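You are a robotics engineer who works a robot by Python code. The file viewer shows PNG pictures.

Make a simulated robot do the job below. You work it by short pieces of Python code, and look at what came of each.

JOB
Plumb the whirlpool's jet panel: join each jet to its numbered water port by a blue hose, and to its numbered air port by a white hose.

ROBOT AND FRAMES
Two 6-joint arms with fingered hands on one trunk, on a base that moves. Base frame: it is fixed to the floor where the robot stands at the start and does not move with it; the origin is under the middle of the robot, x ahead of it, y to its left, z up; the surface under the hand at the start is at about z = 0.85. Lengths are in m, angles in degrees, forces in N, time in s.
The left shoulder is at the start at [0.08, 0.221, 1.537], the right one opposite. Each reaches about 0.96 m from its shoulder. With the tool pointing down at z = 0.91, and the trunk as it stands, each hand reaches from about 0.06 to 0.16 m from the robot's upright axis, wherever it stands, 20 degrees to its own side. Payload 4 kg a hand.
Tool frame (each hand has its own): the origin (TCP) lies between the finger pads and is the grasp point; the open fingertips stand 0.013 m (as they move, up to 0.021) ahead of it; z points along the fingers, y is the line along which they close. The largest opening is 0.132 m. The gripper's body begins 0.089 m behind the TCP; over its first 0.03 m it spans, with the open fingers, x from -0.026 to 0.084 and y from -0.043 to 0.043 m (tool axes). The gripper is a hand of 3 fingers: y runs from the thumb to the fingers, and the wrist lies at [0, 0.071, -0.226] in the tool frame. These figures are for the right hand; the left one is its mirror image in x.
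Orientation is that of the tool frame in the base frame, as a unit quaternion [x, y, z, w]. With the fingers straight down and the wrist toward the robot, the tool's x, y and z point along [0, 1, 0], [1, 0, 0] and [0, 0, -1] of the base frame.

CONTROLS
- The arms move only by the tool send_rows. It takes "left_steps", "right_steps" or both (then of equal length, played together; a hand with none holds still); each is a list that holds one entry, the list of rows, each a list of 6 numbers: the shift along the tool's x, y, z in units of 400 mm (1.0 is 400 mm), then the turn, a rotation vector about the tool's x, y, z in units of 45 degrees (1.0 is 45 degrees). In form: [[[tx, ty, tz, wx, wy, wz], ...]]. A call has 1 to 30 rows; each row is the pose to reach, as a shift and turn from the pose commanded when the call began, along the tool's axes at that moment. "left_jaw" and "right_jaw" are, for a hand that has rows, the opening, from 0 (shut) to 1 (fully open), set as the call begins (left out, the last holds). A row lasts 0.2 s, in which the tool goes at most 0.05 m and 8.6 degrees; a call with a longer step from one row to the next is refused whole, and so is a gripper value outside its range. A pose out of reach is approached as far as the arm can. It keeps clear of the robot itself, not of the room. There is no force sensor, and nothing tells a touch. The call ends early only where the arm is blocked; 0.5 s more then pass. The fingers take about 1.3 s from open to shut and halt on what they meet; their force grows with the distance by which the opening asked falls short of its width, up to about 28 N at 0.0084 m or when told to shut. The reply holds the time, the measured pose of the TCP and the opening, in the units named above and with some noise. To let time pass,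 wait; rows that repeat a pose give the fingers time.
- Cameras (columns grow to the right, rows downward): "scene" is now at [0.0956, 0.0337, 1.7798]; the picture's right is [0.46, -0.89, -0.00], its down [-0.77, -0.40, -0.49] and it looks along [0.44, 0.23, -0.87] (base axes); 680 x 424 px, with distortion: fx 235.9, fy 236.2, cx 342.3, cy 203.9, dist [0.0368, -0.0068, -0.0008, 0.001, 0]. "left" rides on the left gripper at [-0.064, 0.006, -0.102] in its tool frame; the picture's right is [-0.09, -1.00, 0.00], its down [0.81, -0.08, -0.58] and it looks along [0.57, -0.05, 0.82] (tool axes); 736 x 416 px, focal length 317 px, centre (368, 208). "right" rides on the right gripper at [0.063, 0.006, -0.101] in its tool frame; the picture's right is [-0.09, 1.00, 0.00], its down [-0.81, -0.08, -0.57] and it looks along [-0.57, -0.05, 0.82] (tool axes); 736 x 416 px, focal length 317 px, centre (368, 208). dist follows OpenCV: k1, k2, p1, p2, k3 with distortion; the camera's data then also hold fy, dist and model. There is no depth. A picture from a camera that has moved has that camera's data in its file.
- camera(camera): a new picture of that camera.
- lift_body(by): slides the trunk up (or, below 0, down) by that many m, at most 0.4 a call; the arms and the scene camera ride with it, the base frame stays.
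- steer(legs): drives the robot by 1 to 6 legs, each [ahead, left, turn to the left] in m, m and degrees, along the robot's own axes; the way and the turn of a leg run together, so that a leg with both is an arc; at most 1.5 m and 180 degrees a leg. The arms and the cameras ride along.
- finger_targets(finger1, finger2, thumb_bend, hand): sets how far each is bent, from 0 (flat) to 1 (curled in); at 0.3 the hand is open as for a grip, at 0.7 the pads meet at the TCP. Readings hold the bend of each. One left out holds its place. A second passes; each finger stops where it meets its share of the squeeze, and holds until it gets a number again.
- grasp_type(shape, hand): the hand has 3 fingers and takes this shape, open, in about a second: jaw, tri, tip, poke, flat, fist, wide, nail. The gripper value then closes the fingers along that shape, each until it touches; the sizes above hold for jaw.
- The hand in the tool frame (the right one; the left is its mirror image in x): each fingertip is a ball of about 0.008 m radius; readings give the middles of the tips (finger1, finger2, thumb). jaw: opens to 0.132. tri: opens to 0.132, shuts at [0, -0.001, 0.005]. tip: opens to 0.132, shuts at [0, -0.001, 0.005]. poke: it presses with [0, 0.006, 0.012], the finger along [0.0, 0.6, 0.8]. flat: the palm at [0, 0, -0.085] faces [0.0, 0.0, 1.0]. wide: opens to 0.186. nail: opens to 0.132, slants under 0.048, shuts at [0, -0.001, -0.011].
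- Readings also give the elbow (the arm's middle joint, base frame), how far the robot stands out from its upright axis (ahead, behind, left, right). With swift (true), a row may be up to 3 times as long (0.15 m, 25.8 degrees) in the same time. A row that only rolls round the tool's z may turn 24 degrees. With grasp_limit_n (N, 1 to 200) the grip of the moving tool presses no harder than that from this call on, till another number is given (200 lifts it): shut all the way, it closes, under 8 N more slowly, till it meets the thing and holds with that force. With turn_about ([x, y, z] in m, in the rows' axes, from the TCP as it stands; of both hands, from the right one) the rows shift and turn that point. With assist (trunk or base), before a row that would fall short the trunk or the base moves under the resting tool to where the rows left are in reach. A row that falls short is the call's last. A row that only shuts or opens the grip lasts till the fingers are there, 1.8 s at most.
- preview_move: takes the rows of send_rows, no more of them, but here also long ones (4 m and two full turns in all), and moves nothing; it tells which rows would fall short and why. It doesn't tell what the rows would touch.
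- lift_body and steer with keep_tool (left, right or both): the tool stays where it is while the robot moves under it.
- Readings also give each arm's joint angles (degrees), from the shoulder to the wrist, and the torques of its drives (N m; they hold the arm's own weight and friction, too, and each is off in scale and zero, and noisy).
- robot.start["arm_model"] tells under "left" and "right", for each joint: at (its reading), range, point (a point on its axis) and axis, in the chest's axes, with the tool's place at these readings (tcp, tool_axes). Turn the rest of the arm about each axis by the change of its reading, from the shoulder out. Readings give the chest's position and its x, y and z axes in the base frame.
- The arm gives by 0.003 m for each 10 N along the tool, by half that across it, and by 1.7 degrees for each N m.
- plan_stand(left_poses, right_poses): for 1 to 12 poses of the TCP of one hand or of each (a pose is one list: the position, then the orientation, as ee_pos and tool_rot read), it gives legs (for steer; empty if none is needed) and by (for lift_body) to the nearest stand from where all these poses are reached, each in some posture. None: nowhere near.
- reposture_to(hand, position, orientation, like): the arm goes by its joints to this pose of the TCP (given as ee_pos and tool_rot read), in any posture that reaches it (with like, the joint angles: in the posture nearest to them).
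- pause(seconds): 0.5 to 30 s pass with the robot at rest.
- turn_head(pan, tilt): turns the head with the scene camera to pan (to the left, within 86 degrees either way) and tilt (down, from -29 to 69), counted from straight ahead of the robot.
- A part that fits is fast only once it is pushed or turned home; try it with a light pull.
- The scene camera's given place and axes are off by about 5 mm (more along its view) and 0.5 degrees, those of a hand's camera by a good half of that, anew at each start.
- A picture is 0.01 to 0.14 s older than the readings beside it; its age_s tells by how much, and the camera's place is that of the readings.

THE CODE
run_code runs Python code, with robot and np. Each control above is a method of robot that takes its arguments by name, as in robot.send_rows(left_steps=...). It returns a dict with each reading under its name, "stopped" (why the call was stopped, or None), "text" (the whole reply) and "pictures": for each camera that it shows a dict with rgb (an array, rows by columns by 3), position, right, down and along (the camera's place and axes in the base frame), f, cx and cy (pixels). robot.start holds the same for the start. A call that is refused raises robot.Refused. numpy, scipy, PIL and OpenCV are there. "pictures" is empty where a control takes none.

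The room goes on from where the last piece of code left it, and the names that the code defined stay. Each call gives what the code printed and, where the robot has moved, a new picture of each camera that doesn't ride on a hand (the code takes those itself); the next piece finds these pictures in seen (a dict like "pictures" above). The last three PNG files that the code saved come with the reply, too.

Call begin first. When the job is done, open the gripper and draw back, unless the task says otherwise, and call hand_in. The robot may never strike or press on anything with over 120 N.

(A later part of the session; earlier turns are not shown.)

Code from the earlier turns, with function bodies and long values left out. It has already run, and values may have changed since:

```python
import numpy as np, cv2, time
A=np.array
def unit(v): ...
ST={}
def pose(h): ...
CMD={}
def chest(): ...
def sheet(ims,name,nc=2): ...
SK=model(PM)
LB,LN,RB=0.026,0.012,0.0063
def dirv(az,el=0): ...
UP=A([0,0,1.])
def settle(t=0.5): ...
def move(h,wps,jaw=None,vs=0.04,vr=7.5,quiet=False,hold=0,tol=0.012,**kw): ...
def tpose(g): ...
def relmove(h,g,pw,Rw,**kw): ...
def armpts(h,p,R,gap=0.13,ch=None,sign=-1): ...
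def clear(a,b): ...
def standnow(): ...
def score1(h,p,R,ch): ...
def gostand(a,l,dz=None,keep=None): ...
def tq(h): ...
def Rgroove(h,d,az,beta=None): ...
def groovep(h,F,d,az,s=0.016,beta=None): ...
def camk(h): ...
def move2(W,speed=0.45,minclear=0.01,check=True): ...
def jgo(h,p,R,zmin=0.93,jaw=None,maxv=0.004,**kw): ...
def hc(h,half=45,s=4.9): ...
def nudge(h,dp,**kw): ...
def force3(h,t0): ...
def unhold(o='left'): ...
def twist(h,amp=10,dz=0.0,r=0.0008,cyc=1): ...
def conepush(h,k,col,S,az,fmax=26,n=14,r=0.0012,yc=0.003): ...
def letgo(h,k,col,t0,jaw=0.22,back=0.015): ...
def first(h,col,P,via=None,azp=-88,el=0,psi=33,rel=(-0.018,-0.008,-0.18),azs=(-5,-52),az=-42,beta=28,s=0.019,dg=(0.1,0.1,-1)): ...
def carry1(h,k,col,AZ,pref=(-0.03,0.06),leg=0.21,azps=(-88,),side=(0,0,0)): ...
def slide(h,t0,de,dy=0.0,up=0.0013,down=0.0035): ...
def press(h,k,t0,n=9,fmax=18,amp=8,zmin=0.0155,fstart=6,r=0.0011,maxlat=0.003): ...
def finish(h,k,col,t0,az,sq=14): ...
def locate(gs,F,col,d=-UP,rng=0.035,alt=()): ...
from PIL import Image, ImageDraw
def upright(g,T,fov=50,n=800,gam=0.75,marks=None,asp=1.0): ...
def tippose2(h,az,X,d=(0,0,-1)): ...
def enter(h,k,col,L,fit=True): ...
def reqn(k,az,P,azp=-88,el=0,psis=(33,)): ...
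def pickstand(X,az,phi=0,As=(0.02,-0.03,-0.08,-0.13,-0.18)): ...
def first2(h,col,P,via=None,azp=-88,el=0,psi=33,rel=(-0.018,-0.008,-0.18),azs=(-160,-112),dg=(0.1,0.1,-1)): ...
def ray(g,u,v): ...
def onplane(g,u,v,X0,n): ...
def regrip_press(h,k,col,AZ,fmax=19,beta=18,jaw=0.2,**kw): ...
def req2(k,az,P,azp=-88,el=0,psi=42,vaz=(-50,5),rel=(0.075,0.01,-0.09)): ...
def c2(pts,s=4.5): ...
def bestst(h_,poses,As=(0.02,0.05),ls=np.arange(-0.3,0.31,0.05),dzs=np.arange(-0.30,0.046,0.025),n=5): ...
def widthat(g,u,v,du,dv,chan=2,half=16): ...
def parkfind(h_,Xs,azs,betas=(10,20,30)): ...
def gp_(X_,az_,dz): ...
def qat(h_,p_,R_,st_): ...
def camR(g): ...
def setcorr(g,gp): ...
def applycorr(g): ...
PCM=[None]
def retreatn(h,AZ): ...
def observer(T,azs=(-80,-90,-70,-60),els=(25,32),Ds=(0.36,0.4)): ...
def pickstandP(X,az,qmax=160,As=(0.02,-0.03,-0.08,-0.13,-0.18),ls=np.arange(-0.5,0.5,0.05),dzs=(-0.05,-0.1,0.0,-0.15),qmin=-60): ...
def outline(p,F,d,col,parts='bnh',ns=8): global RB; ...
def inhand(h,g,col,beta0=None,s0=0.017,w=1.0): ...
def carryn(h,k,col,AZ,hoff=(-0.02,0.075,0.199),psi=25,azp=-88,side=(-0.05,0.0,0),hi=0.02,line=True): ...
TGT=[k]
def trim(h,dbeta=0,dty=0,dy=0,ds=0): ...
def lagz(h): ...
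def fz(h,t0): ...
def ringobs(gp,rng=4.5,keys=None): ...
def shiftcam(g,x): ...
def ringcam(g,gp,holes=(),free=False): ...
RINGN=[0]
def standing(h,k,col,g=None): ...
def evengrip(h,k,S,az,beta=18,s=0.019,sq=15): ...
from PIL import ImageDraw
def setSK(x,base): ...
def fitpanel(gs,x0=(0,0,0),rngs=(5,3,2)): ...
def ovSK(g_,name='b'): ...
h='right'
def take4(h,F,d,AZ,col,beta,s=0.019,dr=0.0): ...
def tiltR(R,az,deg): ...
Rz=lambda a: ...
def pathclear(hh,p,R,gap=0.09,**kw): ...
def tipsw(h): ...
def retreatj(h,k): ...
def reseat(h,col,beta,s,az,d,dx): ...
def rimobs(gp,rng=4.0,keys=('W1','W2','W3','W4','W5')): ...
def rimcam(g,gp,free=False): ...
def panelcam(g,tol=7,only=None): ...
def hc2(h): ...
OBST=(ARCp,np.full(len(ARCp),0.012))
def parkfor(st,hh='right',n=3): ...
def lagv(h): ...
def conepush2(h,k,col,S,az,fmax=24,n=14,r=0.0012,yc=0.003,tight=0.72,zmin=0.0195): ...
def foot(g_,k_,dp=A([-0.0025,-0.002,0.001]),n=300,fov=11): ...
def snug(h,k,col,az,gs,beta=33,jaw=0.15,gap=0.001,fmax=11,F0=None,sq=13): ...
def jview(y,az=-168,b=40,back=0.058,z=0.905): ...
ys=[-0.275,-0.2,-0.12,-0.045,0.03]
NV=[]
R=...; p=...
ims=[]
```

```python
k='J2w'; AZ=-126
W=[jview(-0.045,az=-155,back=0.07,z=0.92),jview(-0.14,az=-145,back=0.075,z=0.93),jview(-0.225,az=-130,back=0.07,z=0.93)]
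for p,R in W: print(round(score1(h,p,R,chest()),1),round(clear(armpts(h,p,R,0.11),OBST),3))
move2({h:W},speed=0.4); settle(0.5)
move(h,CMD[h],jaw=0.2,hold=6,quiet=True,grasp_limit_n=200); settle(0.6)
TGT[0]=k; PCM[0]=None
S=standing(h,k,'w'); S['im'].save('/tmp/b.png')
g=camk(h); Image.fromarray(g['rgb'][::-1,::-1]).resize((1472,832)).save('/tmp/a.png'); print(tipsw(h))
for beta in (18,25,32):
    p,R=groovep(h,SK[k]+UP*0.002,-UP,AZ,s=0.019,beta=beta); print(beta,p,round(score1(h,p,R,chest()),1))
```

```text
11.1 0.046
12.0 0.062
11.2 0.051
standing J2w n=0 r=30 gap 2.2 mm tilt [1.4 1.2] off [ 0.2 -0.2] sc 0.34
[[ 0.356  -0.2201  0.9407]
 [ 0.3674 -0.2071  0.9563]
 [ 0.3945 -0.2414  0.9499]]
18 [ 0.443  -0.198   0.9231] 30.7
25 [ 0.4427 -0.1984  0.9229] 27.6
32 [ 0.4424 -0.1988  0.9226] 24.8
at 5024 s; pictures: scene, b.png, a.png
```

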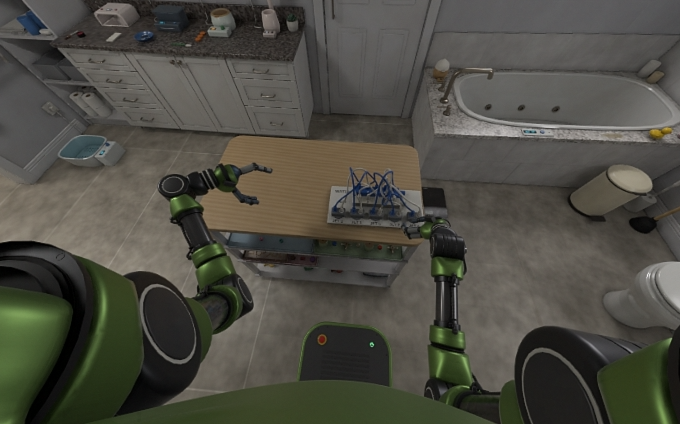

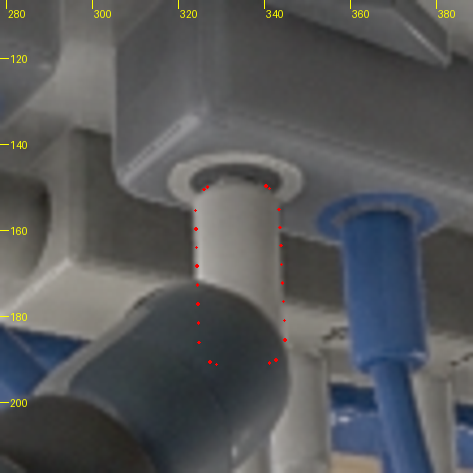

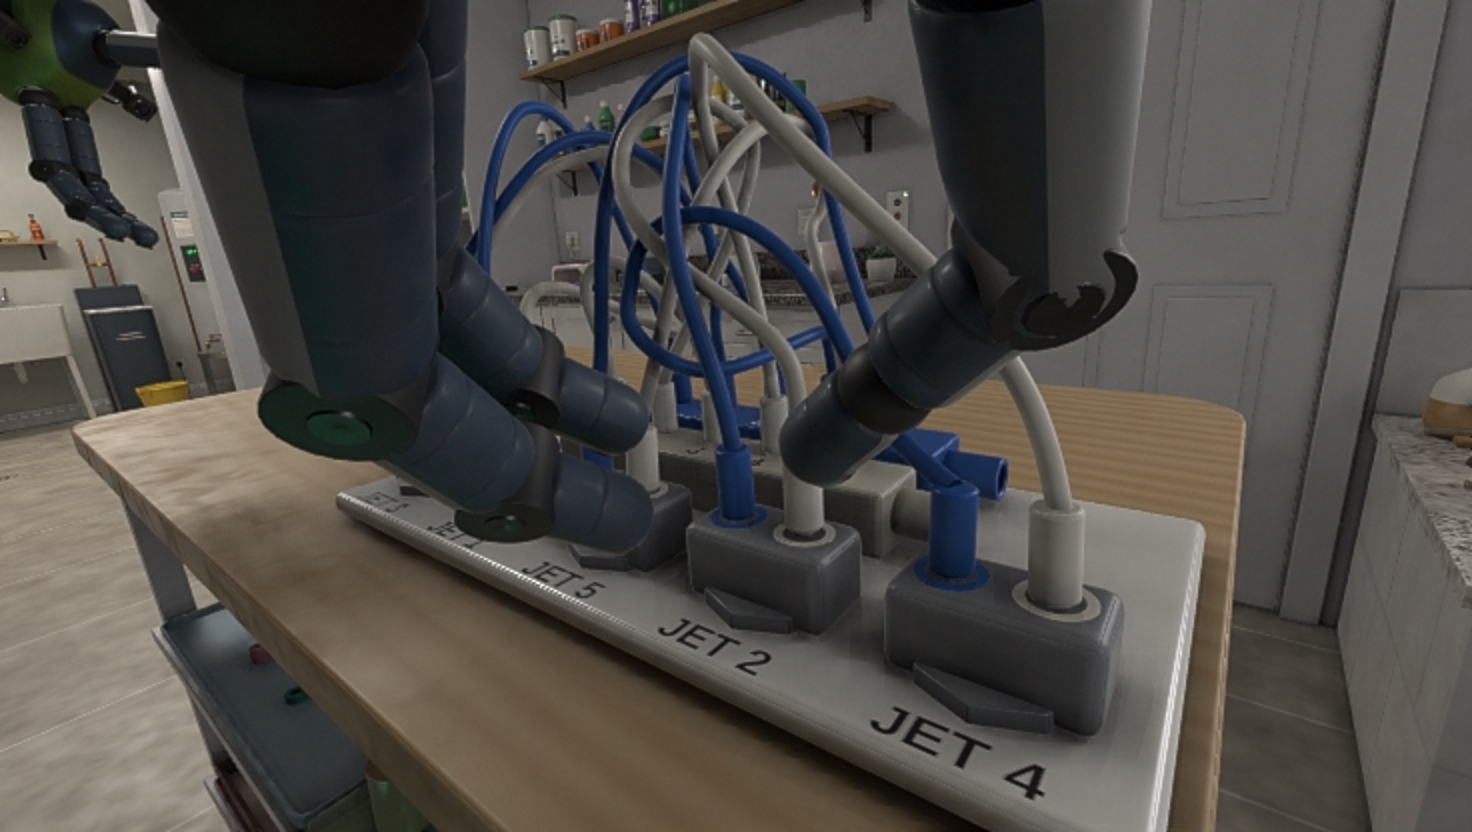

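```python
def rayf(g_,u,v):  # flipped-picture pixel -> ray
    u=735-u; v=415-v
    d=A(g_['along'])+A(g_['right'])*(u-g_['cx'])/g_['f']+A(g_['down'])*(v-g_['cy'])/g_['f']; return A(g_['position']),d/np.linalg.norm(d)
def projf(g_,P):
    q=A(P)-A(g_['position']); z=q@A(g_['along']); return A([735-(g_['cx']+g_['f']*(q@A(g_['right']))/z),415-(g_['cy']+g_['f']*(q@A(g_['down']))/z)]).T
def tri_poly(ga,pa,gb,pb):
    pb=A(pb,float); PB=np.vstack([np.linspace(pb[i],pb[i+1],30) for i in range(len(pb)-1)]); out=[]
    for u,v in pa:
        o,d=rayf(ga,u,v); P=o+np.linspace(0.08,0.35,500)[:,None]*d; q=projf(gb,P); D=np.linalg.norm(q[:,None]-PB[None],axis=2).min(1); i=D.argmin(); out.append(P[i]); print(P[i].round(3),round(D[i],1))
    return A(out)
gcur=g
pb=[(1172-736,193),(1160-736,187),(1120-736,160),(1090-736,120),(1060-736,85),(1020-736,66),(985-736,66)]
B4=tri_poly(gcur,[(470,237),(455,223),(425,175),(400,135),(375,112),(350,107)],NV[1],pb)
print('white4'); W4=tri_poly(gcur,[(528,245),(520,205),(505,182),(460,130),(420,90),(380,50)],NV[1],[(1217-736,185),(1205-736,140),(1180-736,100),(1130-736,48),(1085-736,0)])
print('white2'); W2=tri_poly(gcur,[(397,200),(390,175),(372,157),(335,130)],NV[1],[(1094-736,193),(1090-736,160),(1075-736,130),(1040-736,105),(1000-736,85)])
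print(SK['J2w'],LB)
```

```text
[ 0.455 -0.237  0.923] 0.2
[ 0.456 -0.227  0.929] 0.2
[ 0.464 -0.199  0.955] 0.6
[ 0.463 -0.18   0.981] 0.5
[ 0.462 -0.158  0.998] 0.5
[ 0.455 -0.14   1.003] 0.1
white4
[ 0.46  -0.267  0.924] 0.7
[ 0.461 -0.262  0.945] 0.3
[ 0.455 -0.256  0.957] 0.0
[ 0.445 -0.235  0.984] 0.7
[ 0.439 -0.215  1.006] 0.8
[ 0.429 -0.197  1.028] 11.6
white2
[ 0.443 -0.192  0.942] 0.5
[ 0.444 -0.187  0.958] 0.0
[ 0.437 -0.178  0.97 ] 0.4
[ 0.43  -0.151  0.988] 0.5
[ 0.4423 -0.1956  0.8976] 0.026
at 5024 s; pictures: none, as the robot has not moved
```

```python
move2({h:jview(-0.17,az=-150,back=0.075,z=0.93)},speed=0.35); settle(0.5)
move(h,CMD[h],jaw=0.8,hold=6,quiet=True,grasp_limit_n=200); settle(0.5)
TH=A(ST[h+'_fingertips'][2]); print(TH)
Rt=Rgroove(h,-UP,-160,45); u=dirv(-130)
def thp(r,dz,R=None,k='J2w'):
    R=Rt if R is None else R
    return SK[k]+u*r+UP*(LB+dz)-R.apply(TH),R
for r,dz in [(0.035,0.02),(0.02,0.016),(0.0105,0.012),(0.0105,0.005)]:
    p,R=thp(r,dz); print(p.round(3),round(score1(h,p,R,chest()),1),[(p+R.apply(t)).round(3) for t in ST[h+'_fingertips']])
move2({h:[thp(0.04,0.02)]},speed=0.3); settle(0.5); move2({h:[thp(0.024,0.017)]},speed=0.15); settle(0.8)
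S=standing(h,'J2w','w'); S['im'].save('/tmp/b.png'); tp,tR=tpose(S['gp']); print('thumb rel',((tp+tR.apply(TH)-SK['J2w'])*1000).round(1),'want',((u*0.024+UP*(LB+0.017))*1000).round(1))
g=camk(h); Image.fromarray(g['rgb'][::-1,::-1]).resize((1472,832)).save('/tmp/a.png')
```

```text
[ 0.0005 -0.0611  0.0036]
[ 0.397 -0.166  0.947] 16.2 [array([ 0.371, -0.11 ,  0.934]), array([ 0.387, -0.105,  0.951]), array([ 0.42 , -0.222,  0.944])]
[ 0.406 -0.154  0.943] 18.3 [array([ 0.38 , -0.098,  0.93 ]), array([ 0.397, -0.093,  0.947]), array([ 0.429, -0.211,  0.94 ])]
[ 0.413 -0.147  0.939] 19.7 [array([ 0.386, -0.091,  0.926]), array([ 0.403, -0.086,  0.943]), array([ 0.436, -0.204,  0.936])]
[ 0.413 -0.147  0.932] 19.7 [array([ 0.386, -0.091,  0.919]), array([ 0.403, -0.086,  0.936]), array([ 0.436, -0.204,  0.929])]
standing J2w n=0 r=125 gap 2.8 mm tilt [ 0.5 -0.8] off [ 0.  -0.1] sc 0.51
thumb rel [-17.  -20.8  45.3] want [-15.4 -18.4  43. ]
at 5034 s; pictures: scene, b.png, a.png
```

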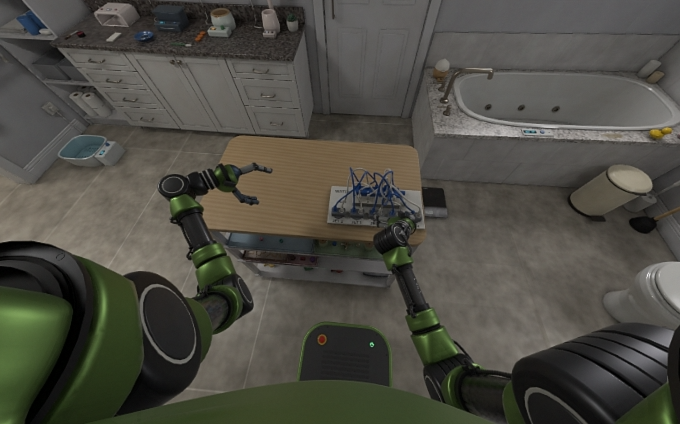

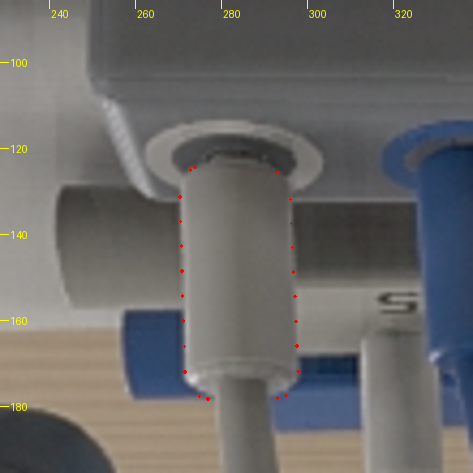

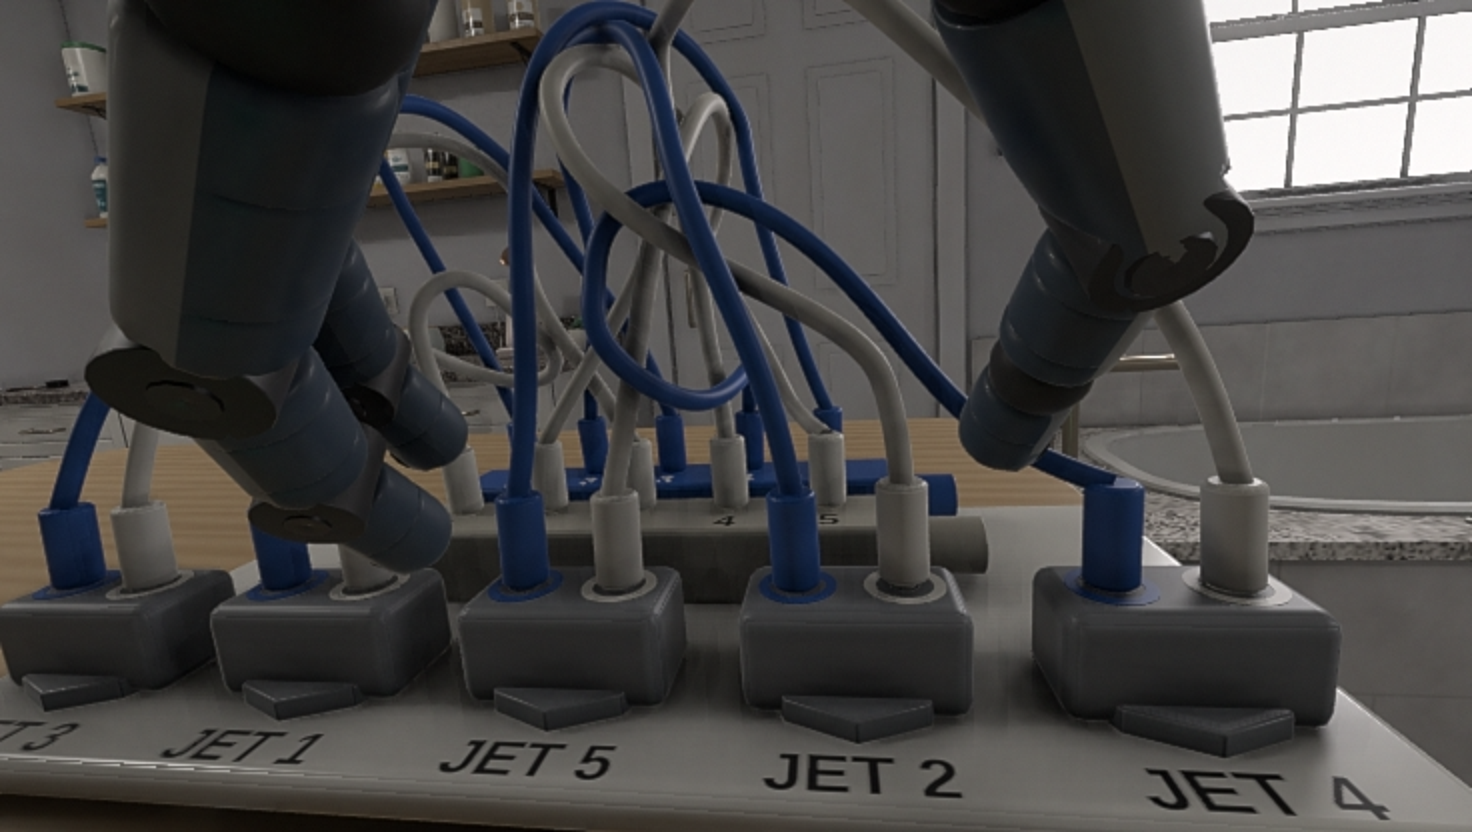

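```python
def threl(S): 
    tp,tR=tpose(S['gp']); return ((tp+tR.apply(A(ST[h+'_fingertips'][2]))-SK[TGT[0]])*1000).round(1)
relmove(h,S['gp'],*thp(0.0100,0.014),vs=0.003,vr=2,quiet=True); settle(0.7)
S=standing(h,'J2w','w'); print(threl(S),'want',((u*0.010+UP*(LB+0.014))*1000).round(1))
relmove(h,S['gp'],*thp(0.0100,0.0125),vs=0.003,vr=2,quiet=True); settle(0.7)
t0=tq(h); ims=[]
def look():
    S=standing(h,TGT[0],TGT[0][-1]); ims.append(foot(S['gp'],TGT[0],dp=A([0,0,-0.006]),n=330)); print(threl(S),'f %.1f'%fz(h,t0)); return S
S=look()
for i in range(3):
    nudge(h,[0,0,-0.002],vs=0.002,quiet=True); settle(0.6); S=look()
    if fz(h,t0)>6: break
sheet(ims,'/tmp/a',nc=4)
```

```text
standing J2w n=0 r=146 gap 3.5 mm tilt [ 6.  -0.8] off [-0.   0.1] sc 0.50
[-6.2 -7.5 40.8] want [-6.4 -7.7 40. ]
standing J2w n=0 r=149 gap 3.9 mm tilt [13.1  0.2] off [0.  0.2] sc 0.46
[-6.4 -8.2 38.3] f -0.0
standing J2w n=0 r=143 gap 3.7 mm tilt [7.5 0.3] off [-0.   0.1] sc 0.40
[-6.4 -8.1 36.2] f 0.7
standing J2w n=0 r=143 gap 2.6 mm tilt [-1.3 -0.2] off [0.1 0. ] sc 0.36
[-7.2 -7.9 34.2] f 0.3
standing J2w n=0 r=140 gap 2.5 mm tilt [-0.5 -1. ] off [ 0.1 -0.1] sc 0.39
[-5.9 -8.7 32.1] f 0.5
at 5042 s; pictures: scene, a.png
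```

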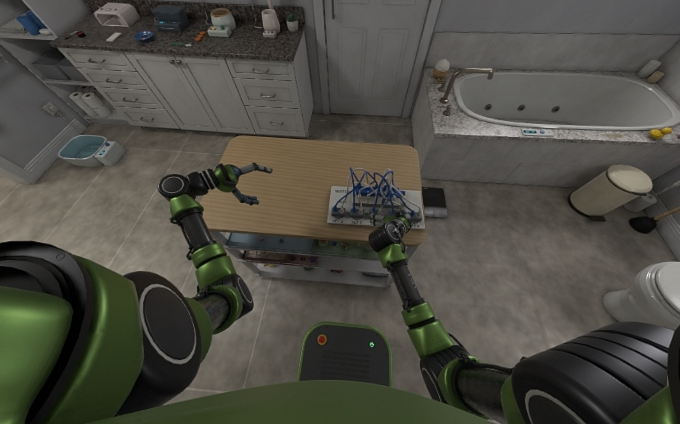

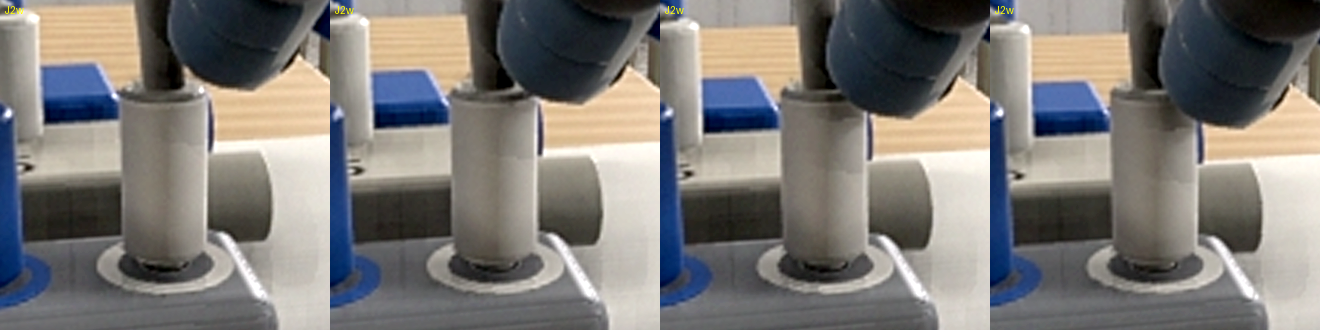

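```python
nudge(h,[0,0,0.007],vs=0.003,quiet=True); settle(0.7)
S=standing(h,'J2w','w'); print(threl(S)); gp=S['gp']; tp,tR=tpose(gp); T=tp+tR.apply(A(ST[h+'_fingertips'][2]))
im=Image.fromarray(gp['rgb'][::-1,::-1]); c=projf(gp,T); sc=8; x0,y0=int(c[0]-60),int(c[1]-45)
cr=im.crop((x0,y0,x0+120,y0+120)).resize((120*sc,120*sc),Image.BICUBIC).point(lambda v:min(255,int(255*(v/255)**0.6))); d=ImageDraw.Draw(cr)
def P2(P): q=projf(gp,P); return ((q[0]-x0+.5)*sc,(q[1]-y0+.5)*sc)
e=unit(T-A(gp['position'])); a1=unit(np.cross(e,UP)); a2=np.cross(e,a1)
for t in np.arange(0,360,10): q=P2(T+0.008*(a1*np.cos(np.radians(t))+a2*np.sin(np.radians(t)))); d.ellipse([q[0]-2,q[1]-2,q[0]+2,q[1]+2],fill='red')
for t in np.arange(0,360,15): q=P2(SK['J2w']+UP*(LB+0.0025)+0.0065*dirv(t)); d.ellipse([q[0]-2,q[1]-2,q[0]+2,q[1]+2],fill='yellow')
cr.save('/tmp/a.png'); print(e, np.linalg.norm(T-A(gp['position'])))
```

```text
standing J2w n=0 r=140 gap 3.5 mm tilt [10.4  0.3] off [0.1 0.2] sc 0.45
[-5.3 -8.5 39.3]
[ 0.972  -0.1067 -0.2093] 0.1491340161713855
at 5043 s; pictures: scene, a.png
```

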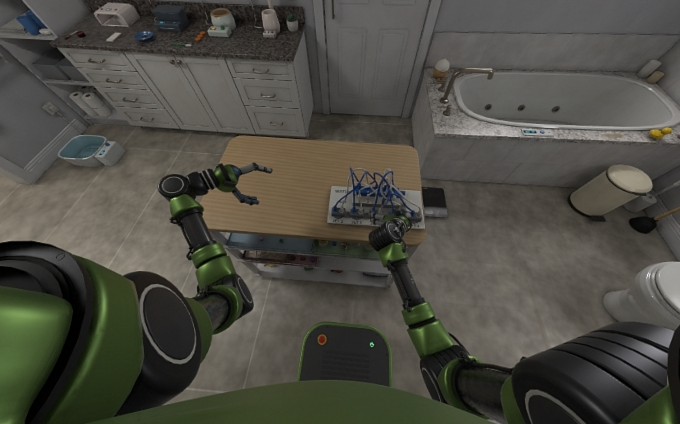

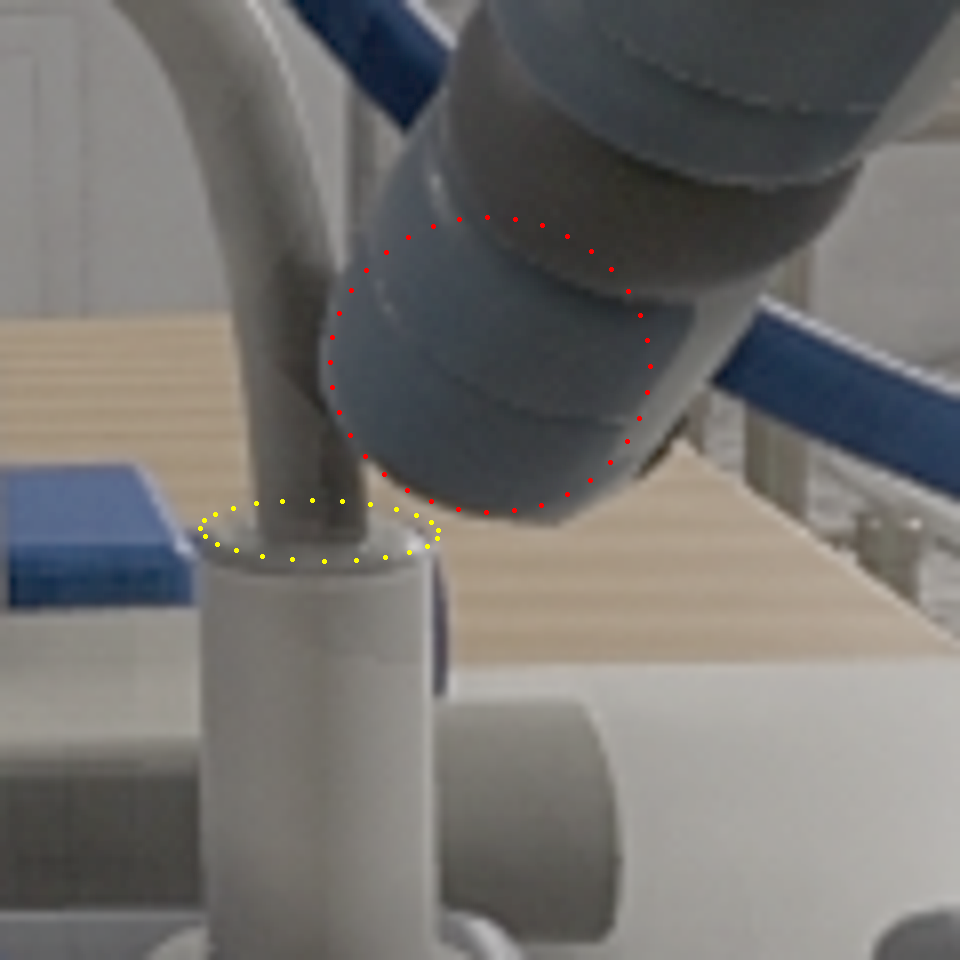

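```python
gnow=camk(h)
def tri(obs):
    M=np.zeros((3,3)); b=np.zeros(3)
    for g_,(u_,v_) in obs:
        o,d=rayf(g_,u_,v_); Q=np.eye(3)-np.outer(d,d); M+=Q; b+=Q@o
    P=np.linalg.solve(M,b); return P,[(projf(g_,P)-A(q)).round(1) for g_,q in obs]
obs=[]
for g_ in [NV[1],NV[3],gcur,gnow]:
    PCM[0]=None; gp_,o,e=panelcam(g_); q=projf(gp_,SK['J2w']); print(RINGN[0],q.round(1),((A(gp_['position'])-A(g_['position']))*1000).round(1)); obs.append((g_,q))
P,res=tri(obs); print(P,res,((tipsw(h)[2]-P)*1000).round(1))
P,res=tri(obs[2:]); print(P,res,((tipsw(h)[2]-P)*1000).round(1))
print(ST[h+'_fingertips'])
```

```text
39 [362.4 236.7] [17.8 -0.2 -6.8]
22 [620.2 221.2] [0. 0. 0.]
51 [401.8 266.1] [-2.3 -2.8  2.2]
71 [483.  291.7] [ 4.4 -8.8  0.6]
[ 0.4413 -0.1947  0.8975] [array([1.4, 1.2]), array([-0.8,  0.8]), array([-1. , -0.7]), array([ 0.2, -2. ])] [-3.8 -7.3 36.4]
[ 0.4424 -0.1946  0.8962] [array([-0. ,  0.4]), array([-0.1, -0.5])] [-4.8 -7.4 37.6]
[[0.0125, 0.0614, 0.0047], [-0.0115, 0.0609, 0.0051], [0.0001, -0.062, 0.0047]]
at 5043 s; pictures: none, as the robot has not moved
```

```python
nudge(h,-u*0.003+UP*0.001,vs=0.002,quiet=True); settle(0.6)
t0=tq(h); ims=[]
def look():
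    S=standing(h,TGT[0],TGT[0][-1]); ims.append(foot(S['gp'],TGT[0],dp=A([0,0,-0.006]),n=330)); print(threl(S),'F',force3(h,t0).round(1),ST[h+'_fingertips'][2],lagv(h)); return S
PCM[0]=None; S=look()
for i in range(5):
    nudge(h,[0,0,-0.002],vs=0.002,quiet=True); settle(0.6); S=look()
    if fz(h,t0)>6: break
sheet(ims,'/tmp/a',nc=3)
```

```text
standing J2w n=0 r=56 gap 1.9 mm tilt [ 0.4 -1.6] off [0.1 0.3] sc 0.43
[-3.4 -5.9 39.2] F [-0. -0. -0.] [0.0001, -0.062, 0.0047] [-0.6 -0.7 -1.5]
standing J2w n=0 r=144 gap 2.9 mm tilt [ 0.3 -0.2] off [0.  0.1] sc 0.46
[-3.6 -6.5 38.5] F [0.8 0.9 1.3] [0.0001, -0.062, 0.0047] [-0.8  0.2  1.7]
standing J2w n=0 r=139 gap 1.9 mm tilt [-1.  -1.2] off [ 0.1 -0. ] sc 0.39
[-3.8 -7.1 36.3] F [ 2.2 -0.   0.3] [0.0001, -0.062, 0.0047] [-1.4 -0.8 -0.1]
standing J2w n=0 r=146 gap 2.8 mm tilt [ 0.4 -1.7] off [0.1 0.1] sc 0.39
[-3.8 -6.2 34.1] F [ 4.5 -0.3 -0.5] [0.0001, -0.062, 0.0047] [-0.5 -1.  -0.2]
standing J2w n=0 r=143 gap 2.8 mm tilt [ 1.  -1.4] off [0.1 0.2] sc 0.36
[-3.6 -6.9 32.4] F [3.8 0.8 0.1] [0.0001, -0.062, 0.0047] [-1.9 -2.2 -0.3]
standing J2w n=0 r=142 gap 2.7 mm tilt [-0.2 -2.1] off [0.1 0.1] sc 0.37
[-3.2 -6.4 31.5] F [ 1.3 -0.8  3.2] [0.0001, -0.062, 0.0047] [-0.1 -0.6  0.4]
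at 5051 s; pictures: scene, a.png
```

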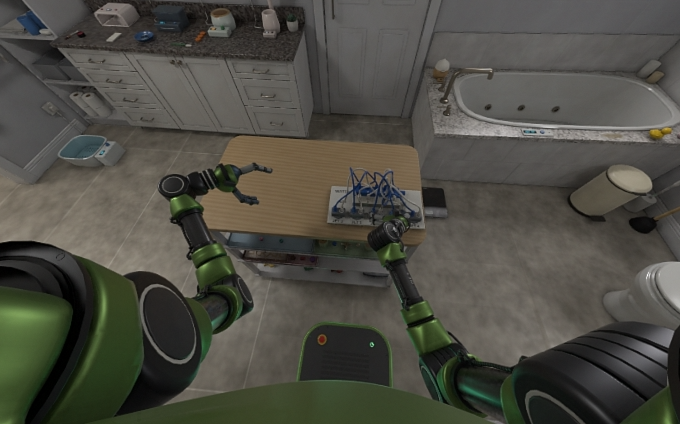

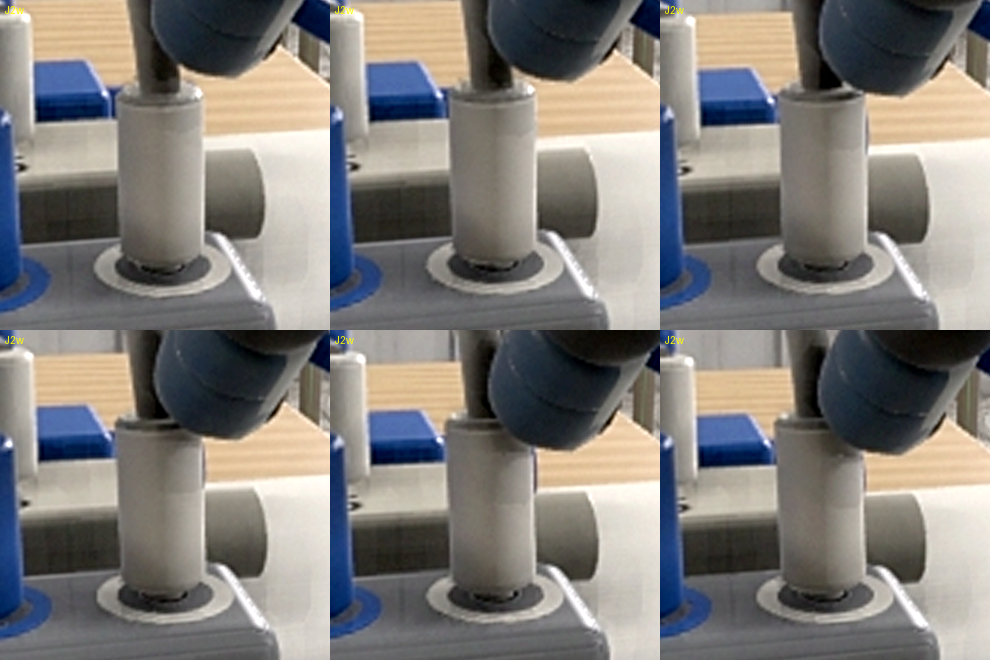

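```python
nudge(h,UP*0.009,vs=0.003,quiet=True); nudge(h,[0.005,-0.0008,0],vs=0.002,quiet=True); settle(0.6)
t0=tq(h); ims=[]; S=look()
for i in range(5):
    nudge(h,[0,0,-0.002],vs=0.002,quiet=True); settle(0.6); S=look()
    if fz(h,t0)>6: break
sheet(ims,'/tmp/a',nc=3)
```

```text
standing J2w n=0 r=148 gap 3.7 mm tilt [ 7.6 -1.1] off [0.  0.3] sc 0.46
[ 0.8 -7.  39.5] F [-0. -0. -0.] [-0.0002, -0.062, 0.0047] [-2.  -0.2  0. ]
standing J2w n=0 r=149 gap 3.2 mm tilt [ 2.8 -0.6] off [0.  0.3] sc 0.47
[ 1.  -7.4 37.7] F [ 1.  -0.5  1.3] [-0.0002, -0.0623, 0.0043] [-1.8 -1.  -0.3]
standing J2w n=0 r=146 gap 2.5 mm tilt [-0.9 -3. ] off [0.1 0. ] sc 0.44
[ 0.9 -8.2 35.6] F [ 1.8 -0.2  0.9] [-0.0002, -0.0623, 0.0043] [-1.7 -0.9 -0.8]
standing J2w n=0 r=143 gap 2.8 mm tilt [-0.3 -3.2] off [0.1 0.1] sc 0.39
[ 1.2 -8.2 33.6] F [ 6.4 -0.  -1.8] [-0.0002, -0.0623, 0.0043] [-2.7 -2.3  0.2]
standing J2w n=0 r=163 gap 3.5 mm tilt [ 8.4 -2.7] off [0.1 0.2] sc 0.37
[ 1.1 -7.7 32.7] F [ 1.  -1.2  2.4] [-0.0002, -0.0623, 0.0043] [-2.4 -0.5  1.5]
standing J2w n=0 r=154 gap 3.5 mm tilt [ 7.4 -3.3] off [0.1 0.4] sc 0.38
[ 0.7 -7.8 32. ] F [ 4.9 -1.1  2.6] [-0.0002, -0.0623, 0.0043] [-1.1 -1.9  1.6]
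at 5060 s; pictures: scene, a.png
```

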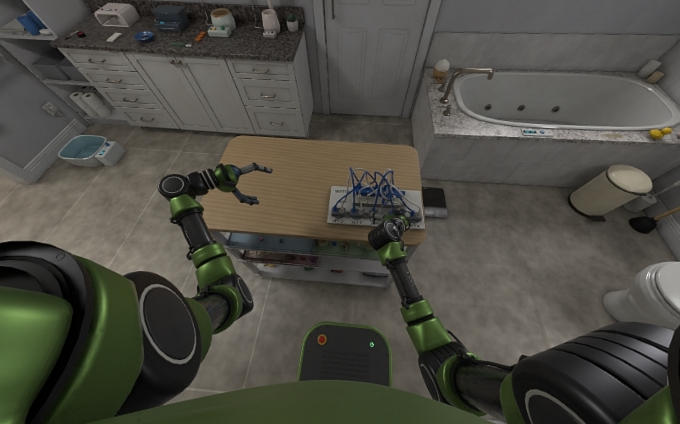

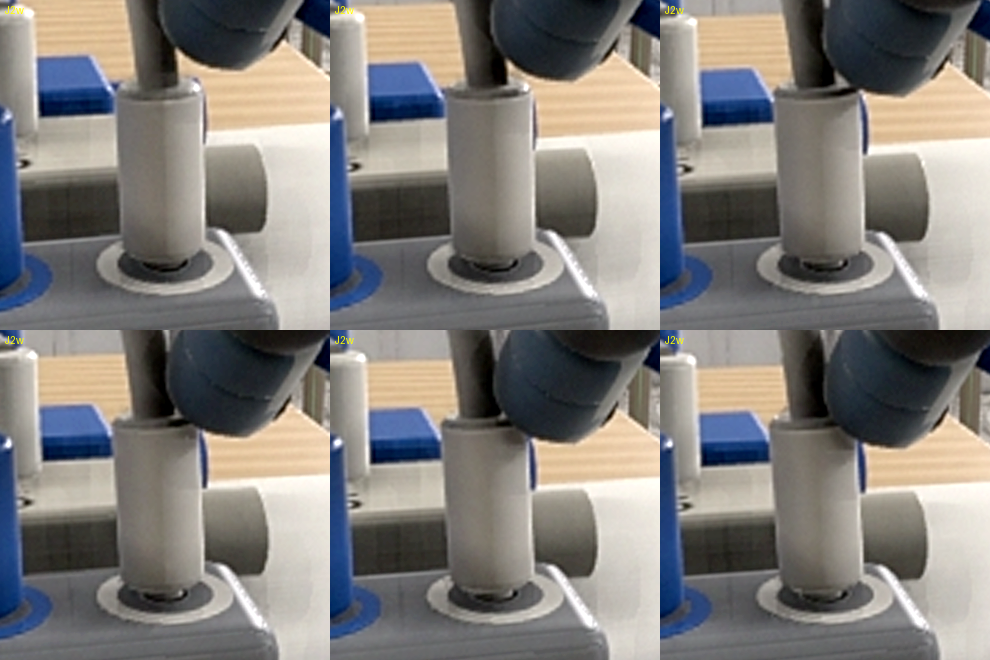

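```python
ims=[]
for i in range(4):
    twist(h,0,-0.0012,r=0.0013); settle(0.5); S=look()
    if fz(h,t0)>8 or S['gap']<0.8: break
sheet(ims,'/tmp/a',nc=4)
```

```text
standing J2w n=0 r=160 gap 2.5 mm tilt [-0.4 -4.3] off [0.1 0.2] sc 0.34
[ 0.8 -8.5 30.9] F [ 4.9 -1.8  1.3] [-0.0002, -0.0623, 0.0043] [-1.8 -1.3  1.2]
standing J2w n=0 r=158 gap 3.5 mm tilt [ 9.4 -6.4] off [0.  0.3] sc 0.34
[ 0.8 -8.6 27.2] F [ 2.3 -3.   0.9] [-0.0002, -0.0623, 0.0043] [-0.7 -2.1  0.1]
standing J2w n=0 r=143 gap 6.0 mm tilt [-4.  -7.5] off [0.  0.5] sc 0.26
[ 0.3 -9.7 25. ] F [ 2.3 -2.3 -0. ] [0.0006, -0.0626, 0.005] [-2.2 -1.6  0.3]
standing J2w n=0 r=152 gap 3.5 mm tilt [ 8.4 -6.2] off [-0.1  0.5] sc 0.30
[-0.1 -8.5 23.4] F [ 0.7 -2.5  1.1] [0.0005, -0.0618, 0.0053] [-2.3 -2.8 -0.1]
at 5074 s; pictures: scene, a.png
```

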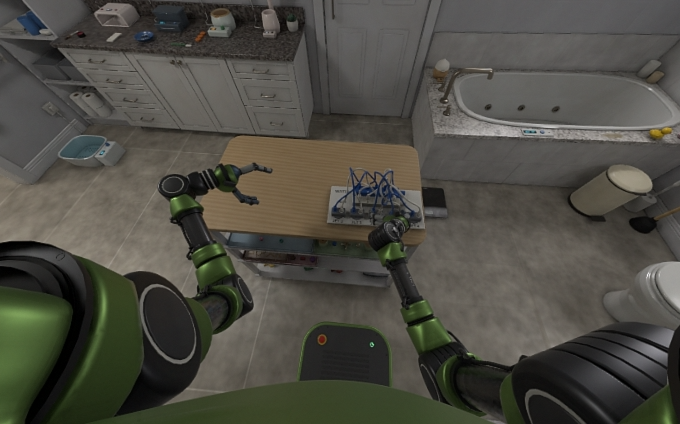

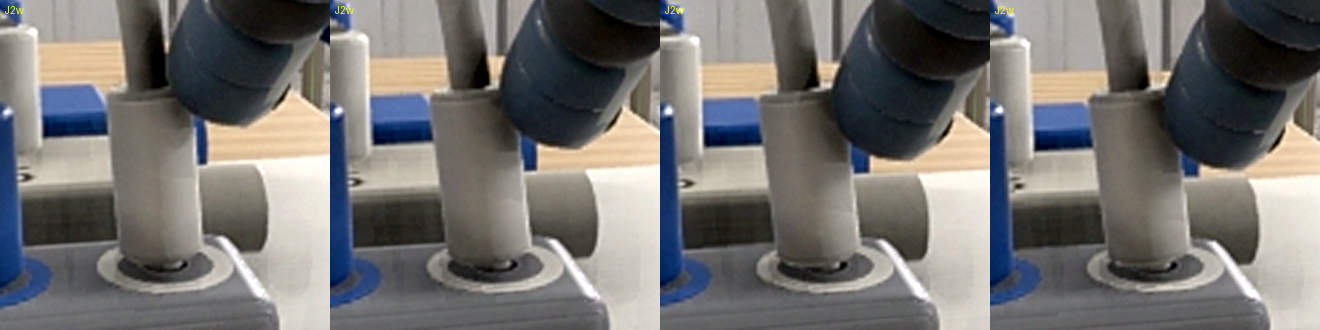

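```python
nudge(h,[-0.005,-0.008,0],vs=0.002,quiet=True); nudge(h,[-0.02,-0.004,0.008],vs=0.004,quiet=True); settle(0.7)
ims=[]; S=look(); ims.append(foot(S['gp'],'J2b',dp=A([0,0,-0.006]),n=330)); ims.append(S['im'].resize((330,330)))
sheet(ims,'/tmp/a',nc=3)
for az in (-126,-135,-145):
  for beta in (18,28,38):
    p,R=groovep(h,SK['J2w']+UP*0.002,-UP,az,s=0.019,beta=beta)
    T=[(p+R.apply(t)-SK['J2w'])*1000 for t in ([0.012,0.0185,0.005],[-0.012,0.0185,0.005],[0,-0.0185,0.004])]
    print(az,beta,[t.round(0) for t in T],'J2b',((SK['J2b']-SK['J2w'])*1000).round(0)[:2])
```

```text
standing J2w n=0 r=107 gap 1.8 mm tilt [-0.2 -2.5] off [0.1 0.3] sc 0.48
[-23.6 -19.8  33.7] F [ 5.7  1.4 -1.5] [-0.0006, -0.0627, 0.0039] [-2.3 -0.8  0.7]
-126 18 [array([-20.,   1.,  17.]), array([-7., 19., 24.]), array([ 16., -12.,  22.])] J2b [-4. 28.]
-126 28 [array([-19.,   1.,  15.]), array([-7., 18., 26.]), array([ 16., -12.,  22.])] J2b [-4. 28.]
-126 38 [array([-19.,   2.,  13.]), array([-8., 17., 28.]), array([ 16., -12.,  22.])] J2b [-4. 28.]
-135 18 [array([-20.,   4.,  17.]), array([-4., 20., 24.]), array([ 14., -15.,  22.])] J2b [-4. 28.]
-135 28 [array([-19.,   4.,  15.]), array([-4., 19., 26.]), array([ 14., -15.,  22.])] J2b [-4. 28.]
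-135 38 [array([-18.,   5.,  13.]), array([-5., 18., 28.]), array([ 14., -15.,  22.])] J2b [-4. 28.]
-145 18 [array([-19.,   7.,  17.]), array([-0., 20., 24.]), array([ 12., -17.,  22.])] J2b [-4. 28.]
-145 28 [array([-18.,   8.,  15.]), array([-1., 20., 26.]), array([ 11., -17.,  22.])] J2b [-4. 28.]
-145 38 [array([-17.,   8.,  13.]), array([-2., 19., 28.]), array([ 11., -17.,  22.])] J2b [-4. 28.]
at 5078 s; pictures: scene, a.png
```

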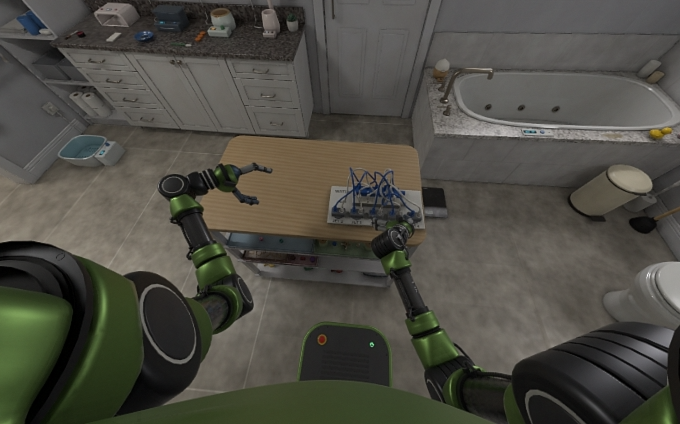

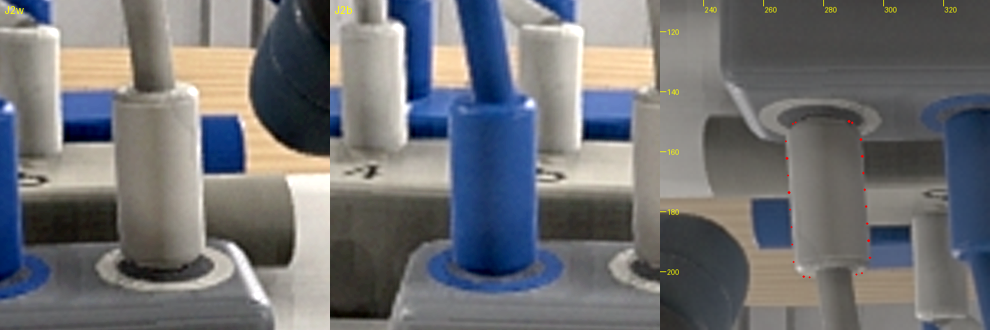

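```python
k='J2w'; az=-150; beta=45; e=dirv(az)
move2({h:(CMD[h][0]+A([-0.03,-0.005,0.005]),CMD[h][1])},speed=0.2); settle(0.5)
move(h,CMD[h],jaw=0.12,hold=7,quiet=True,grasp_limit_n=200); settle(0.5)
pw,Rw=groovep(h,SK[k]+UP*0.0017,-UP,az,s=0.019,beta=beta); print(score1(h,pw,Rw,chest()),ST[h+'_fingertips'],tipsw(h))
move2({h:[(pw+e*0.05+UP*0.008,Rw)]},speed=0.25); settle(0.6)
move2({h:[(pw+e*0.032+UP*0.004,Rw)]},speed=0.15); settle(0.7)
PCM[0]=None; S=standing(h,k,'w'); tp,tR=tpose(S['gp']); print(((tp-pw-e*0.032-UP*0.004)*1000).round(1))
S['im'].save('/tmp/b.png'); g=camk(h); Image.fromarray(g['rgb'][::-1,::-1]).resize((1472,832)).save('/tmp/a.png')
```

```text
18.95344444599283 [[0.0121, 0.0162, 0.005], [-0.0124, 0.0154, 0.0043], [0.0001, -0.0169, 0.0036]] [[ 0.3554 -0.1477  0.9244]
 [ 0.3713 -0.1427  0.9423]
 [ 0.3736 -0.1763  0.9341]]
standing J2w n=0 r=85 gap 1.8 mm tilt [-0.3 -2.4] off [-0.1  0.3] sc 0.47
[-2.7 -1.5  2.3]
at 5089 s; pictures: scene, b.png, a.png
```

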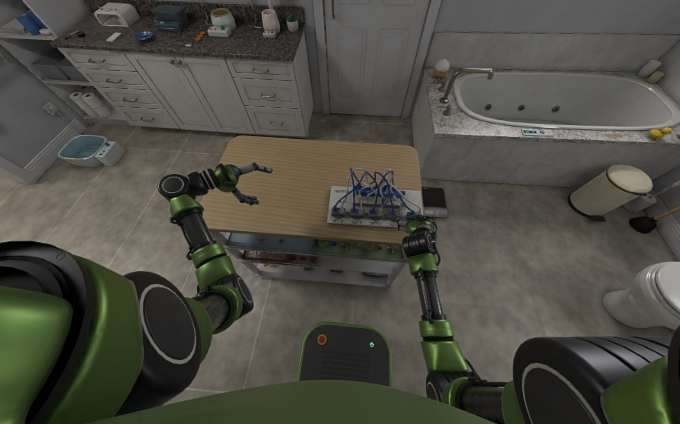

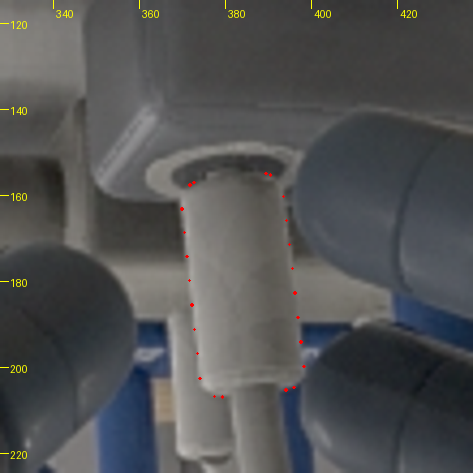

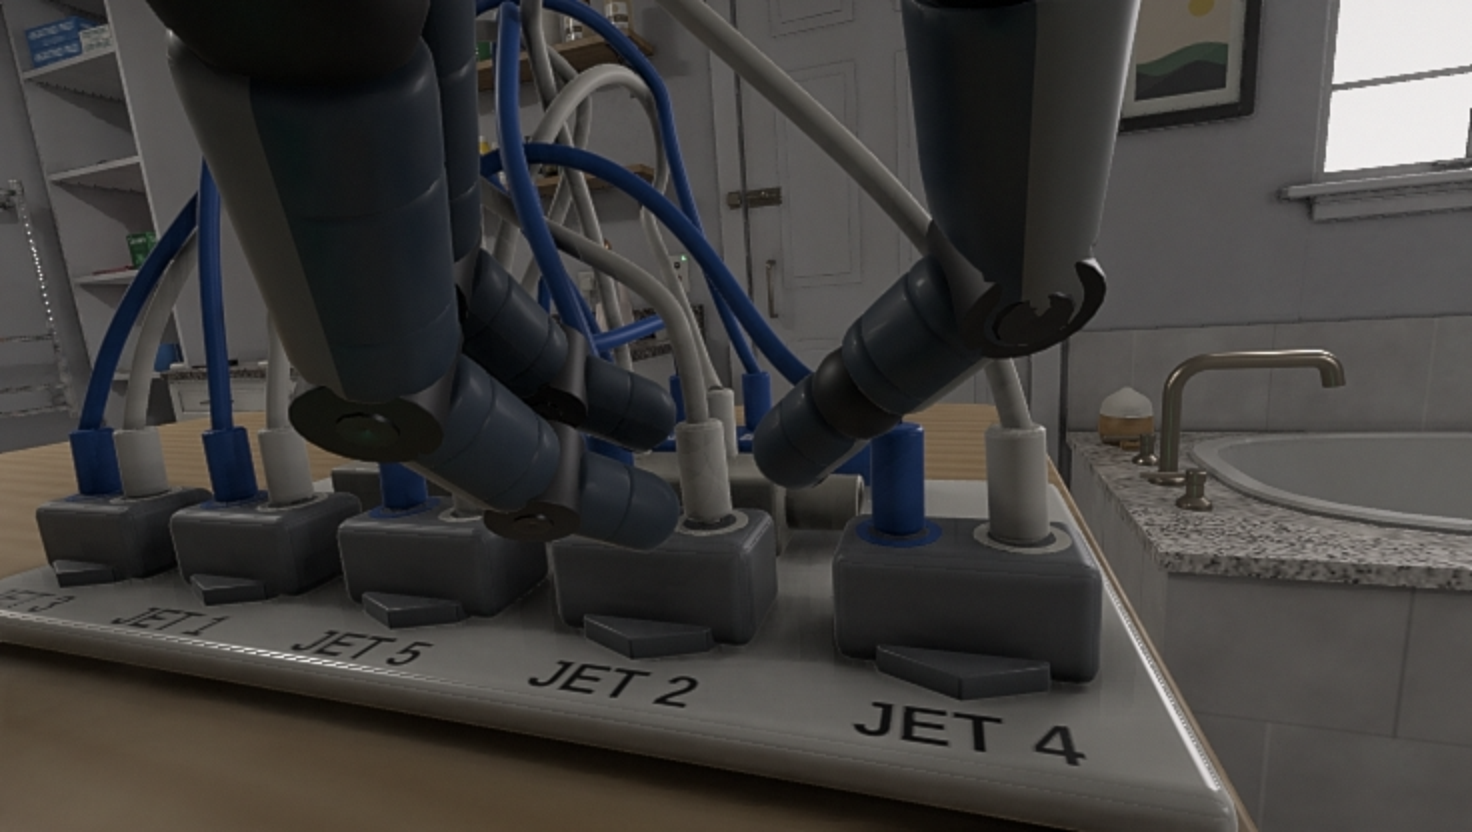

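```python
t00=tq(h)
relmove(h,S['gp'],pw+e*0.014+UP*0.001,Rw,vs=0.003,vr=2,quiet=True); settle(0.6)
S=standing(h,k,'w'); i0=hc(h,60,4)
relmove(h,S['gp'],pw+e*0.001,Rw,vs=0.002,vr=2,quiet=True); settle(0.6)
S=standing(h,k,'w'); tp,tR=tpose(S['gp']); print(((tp-pw)*1000).round(1),force3(h,t00).round(1),ST[h+'_fingertips'],lagv(h))
sheet([i0,hc(h,60,4)],'/tmp/b'); g=camk(h); Image.fromarray(g['rgb'][::-1,::-1]).resize((1472,832)).save('/tmp/a.png')
```

```text
standing J2w n=0 r=102 gap 2.0 mm tilt [-1.5 -3. ] off [-0.   0.2] sc 0.33
standing J2w n=0 r=128 gap 2.0 mm tilt [-0.4 -2.2] off [0.  0.2] sc 0.32
[-0.8  0.1  0.8] [-5.2 -0.3  0.8] [[0.0121, 0.0162, 0.005], [-0.0124, 0.0154, 0.0043], [-0.0008, -0.017, 0.0032]] [-2.6 -0.5 -0.1]
at 5094 s; pictures: scene, b.png, a.png
```

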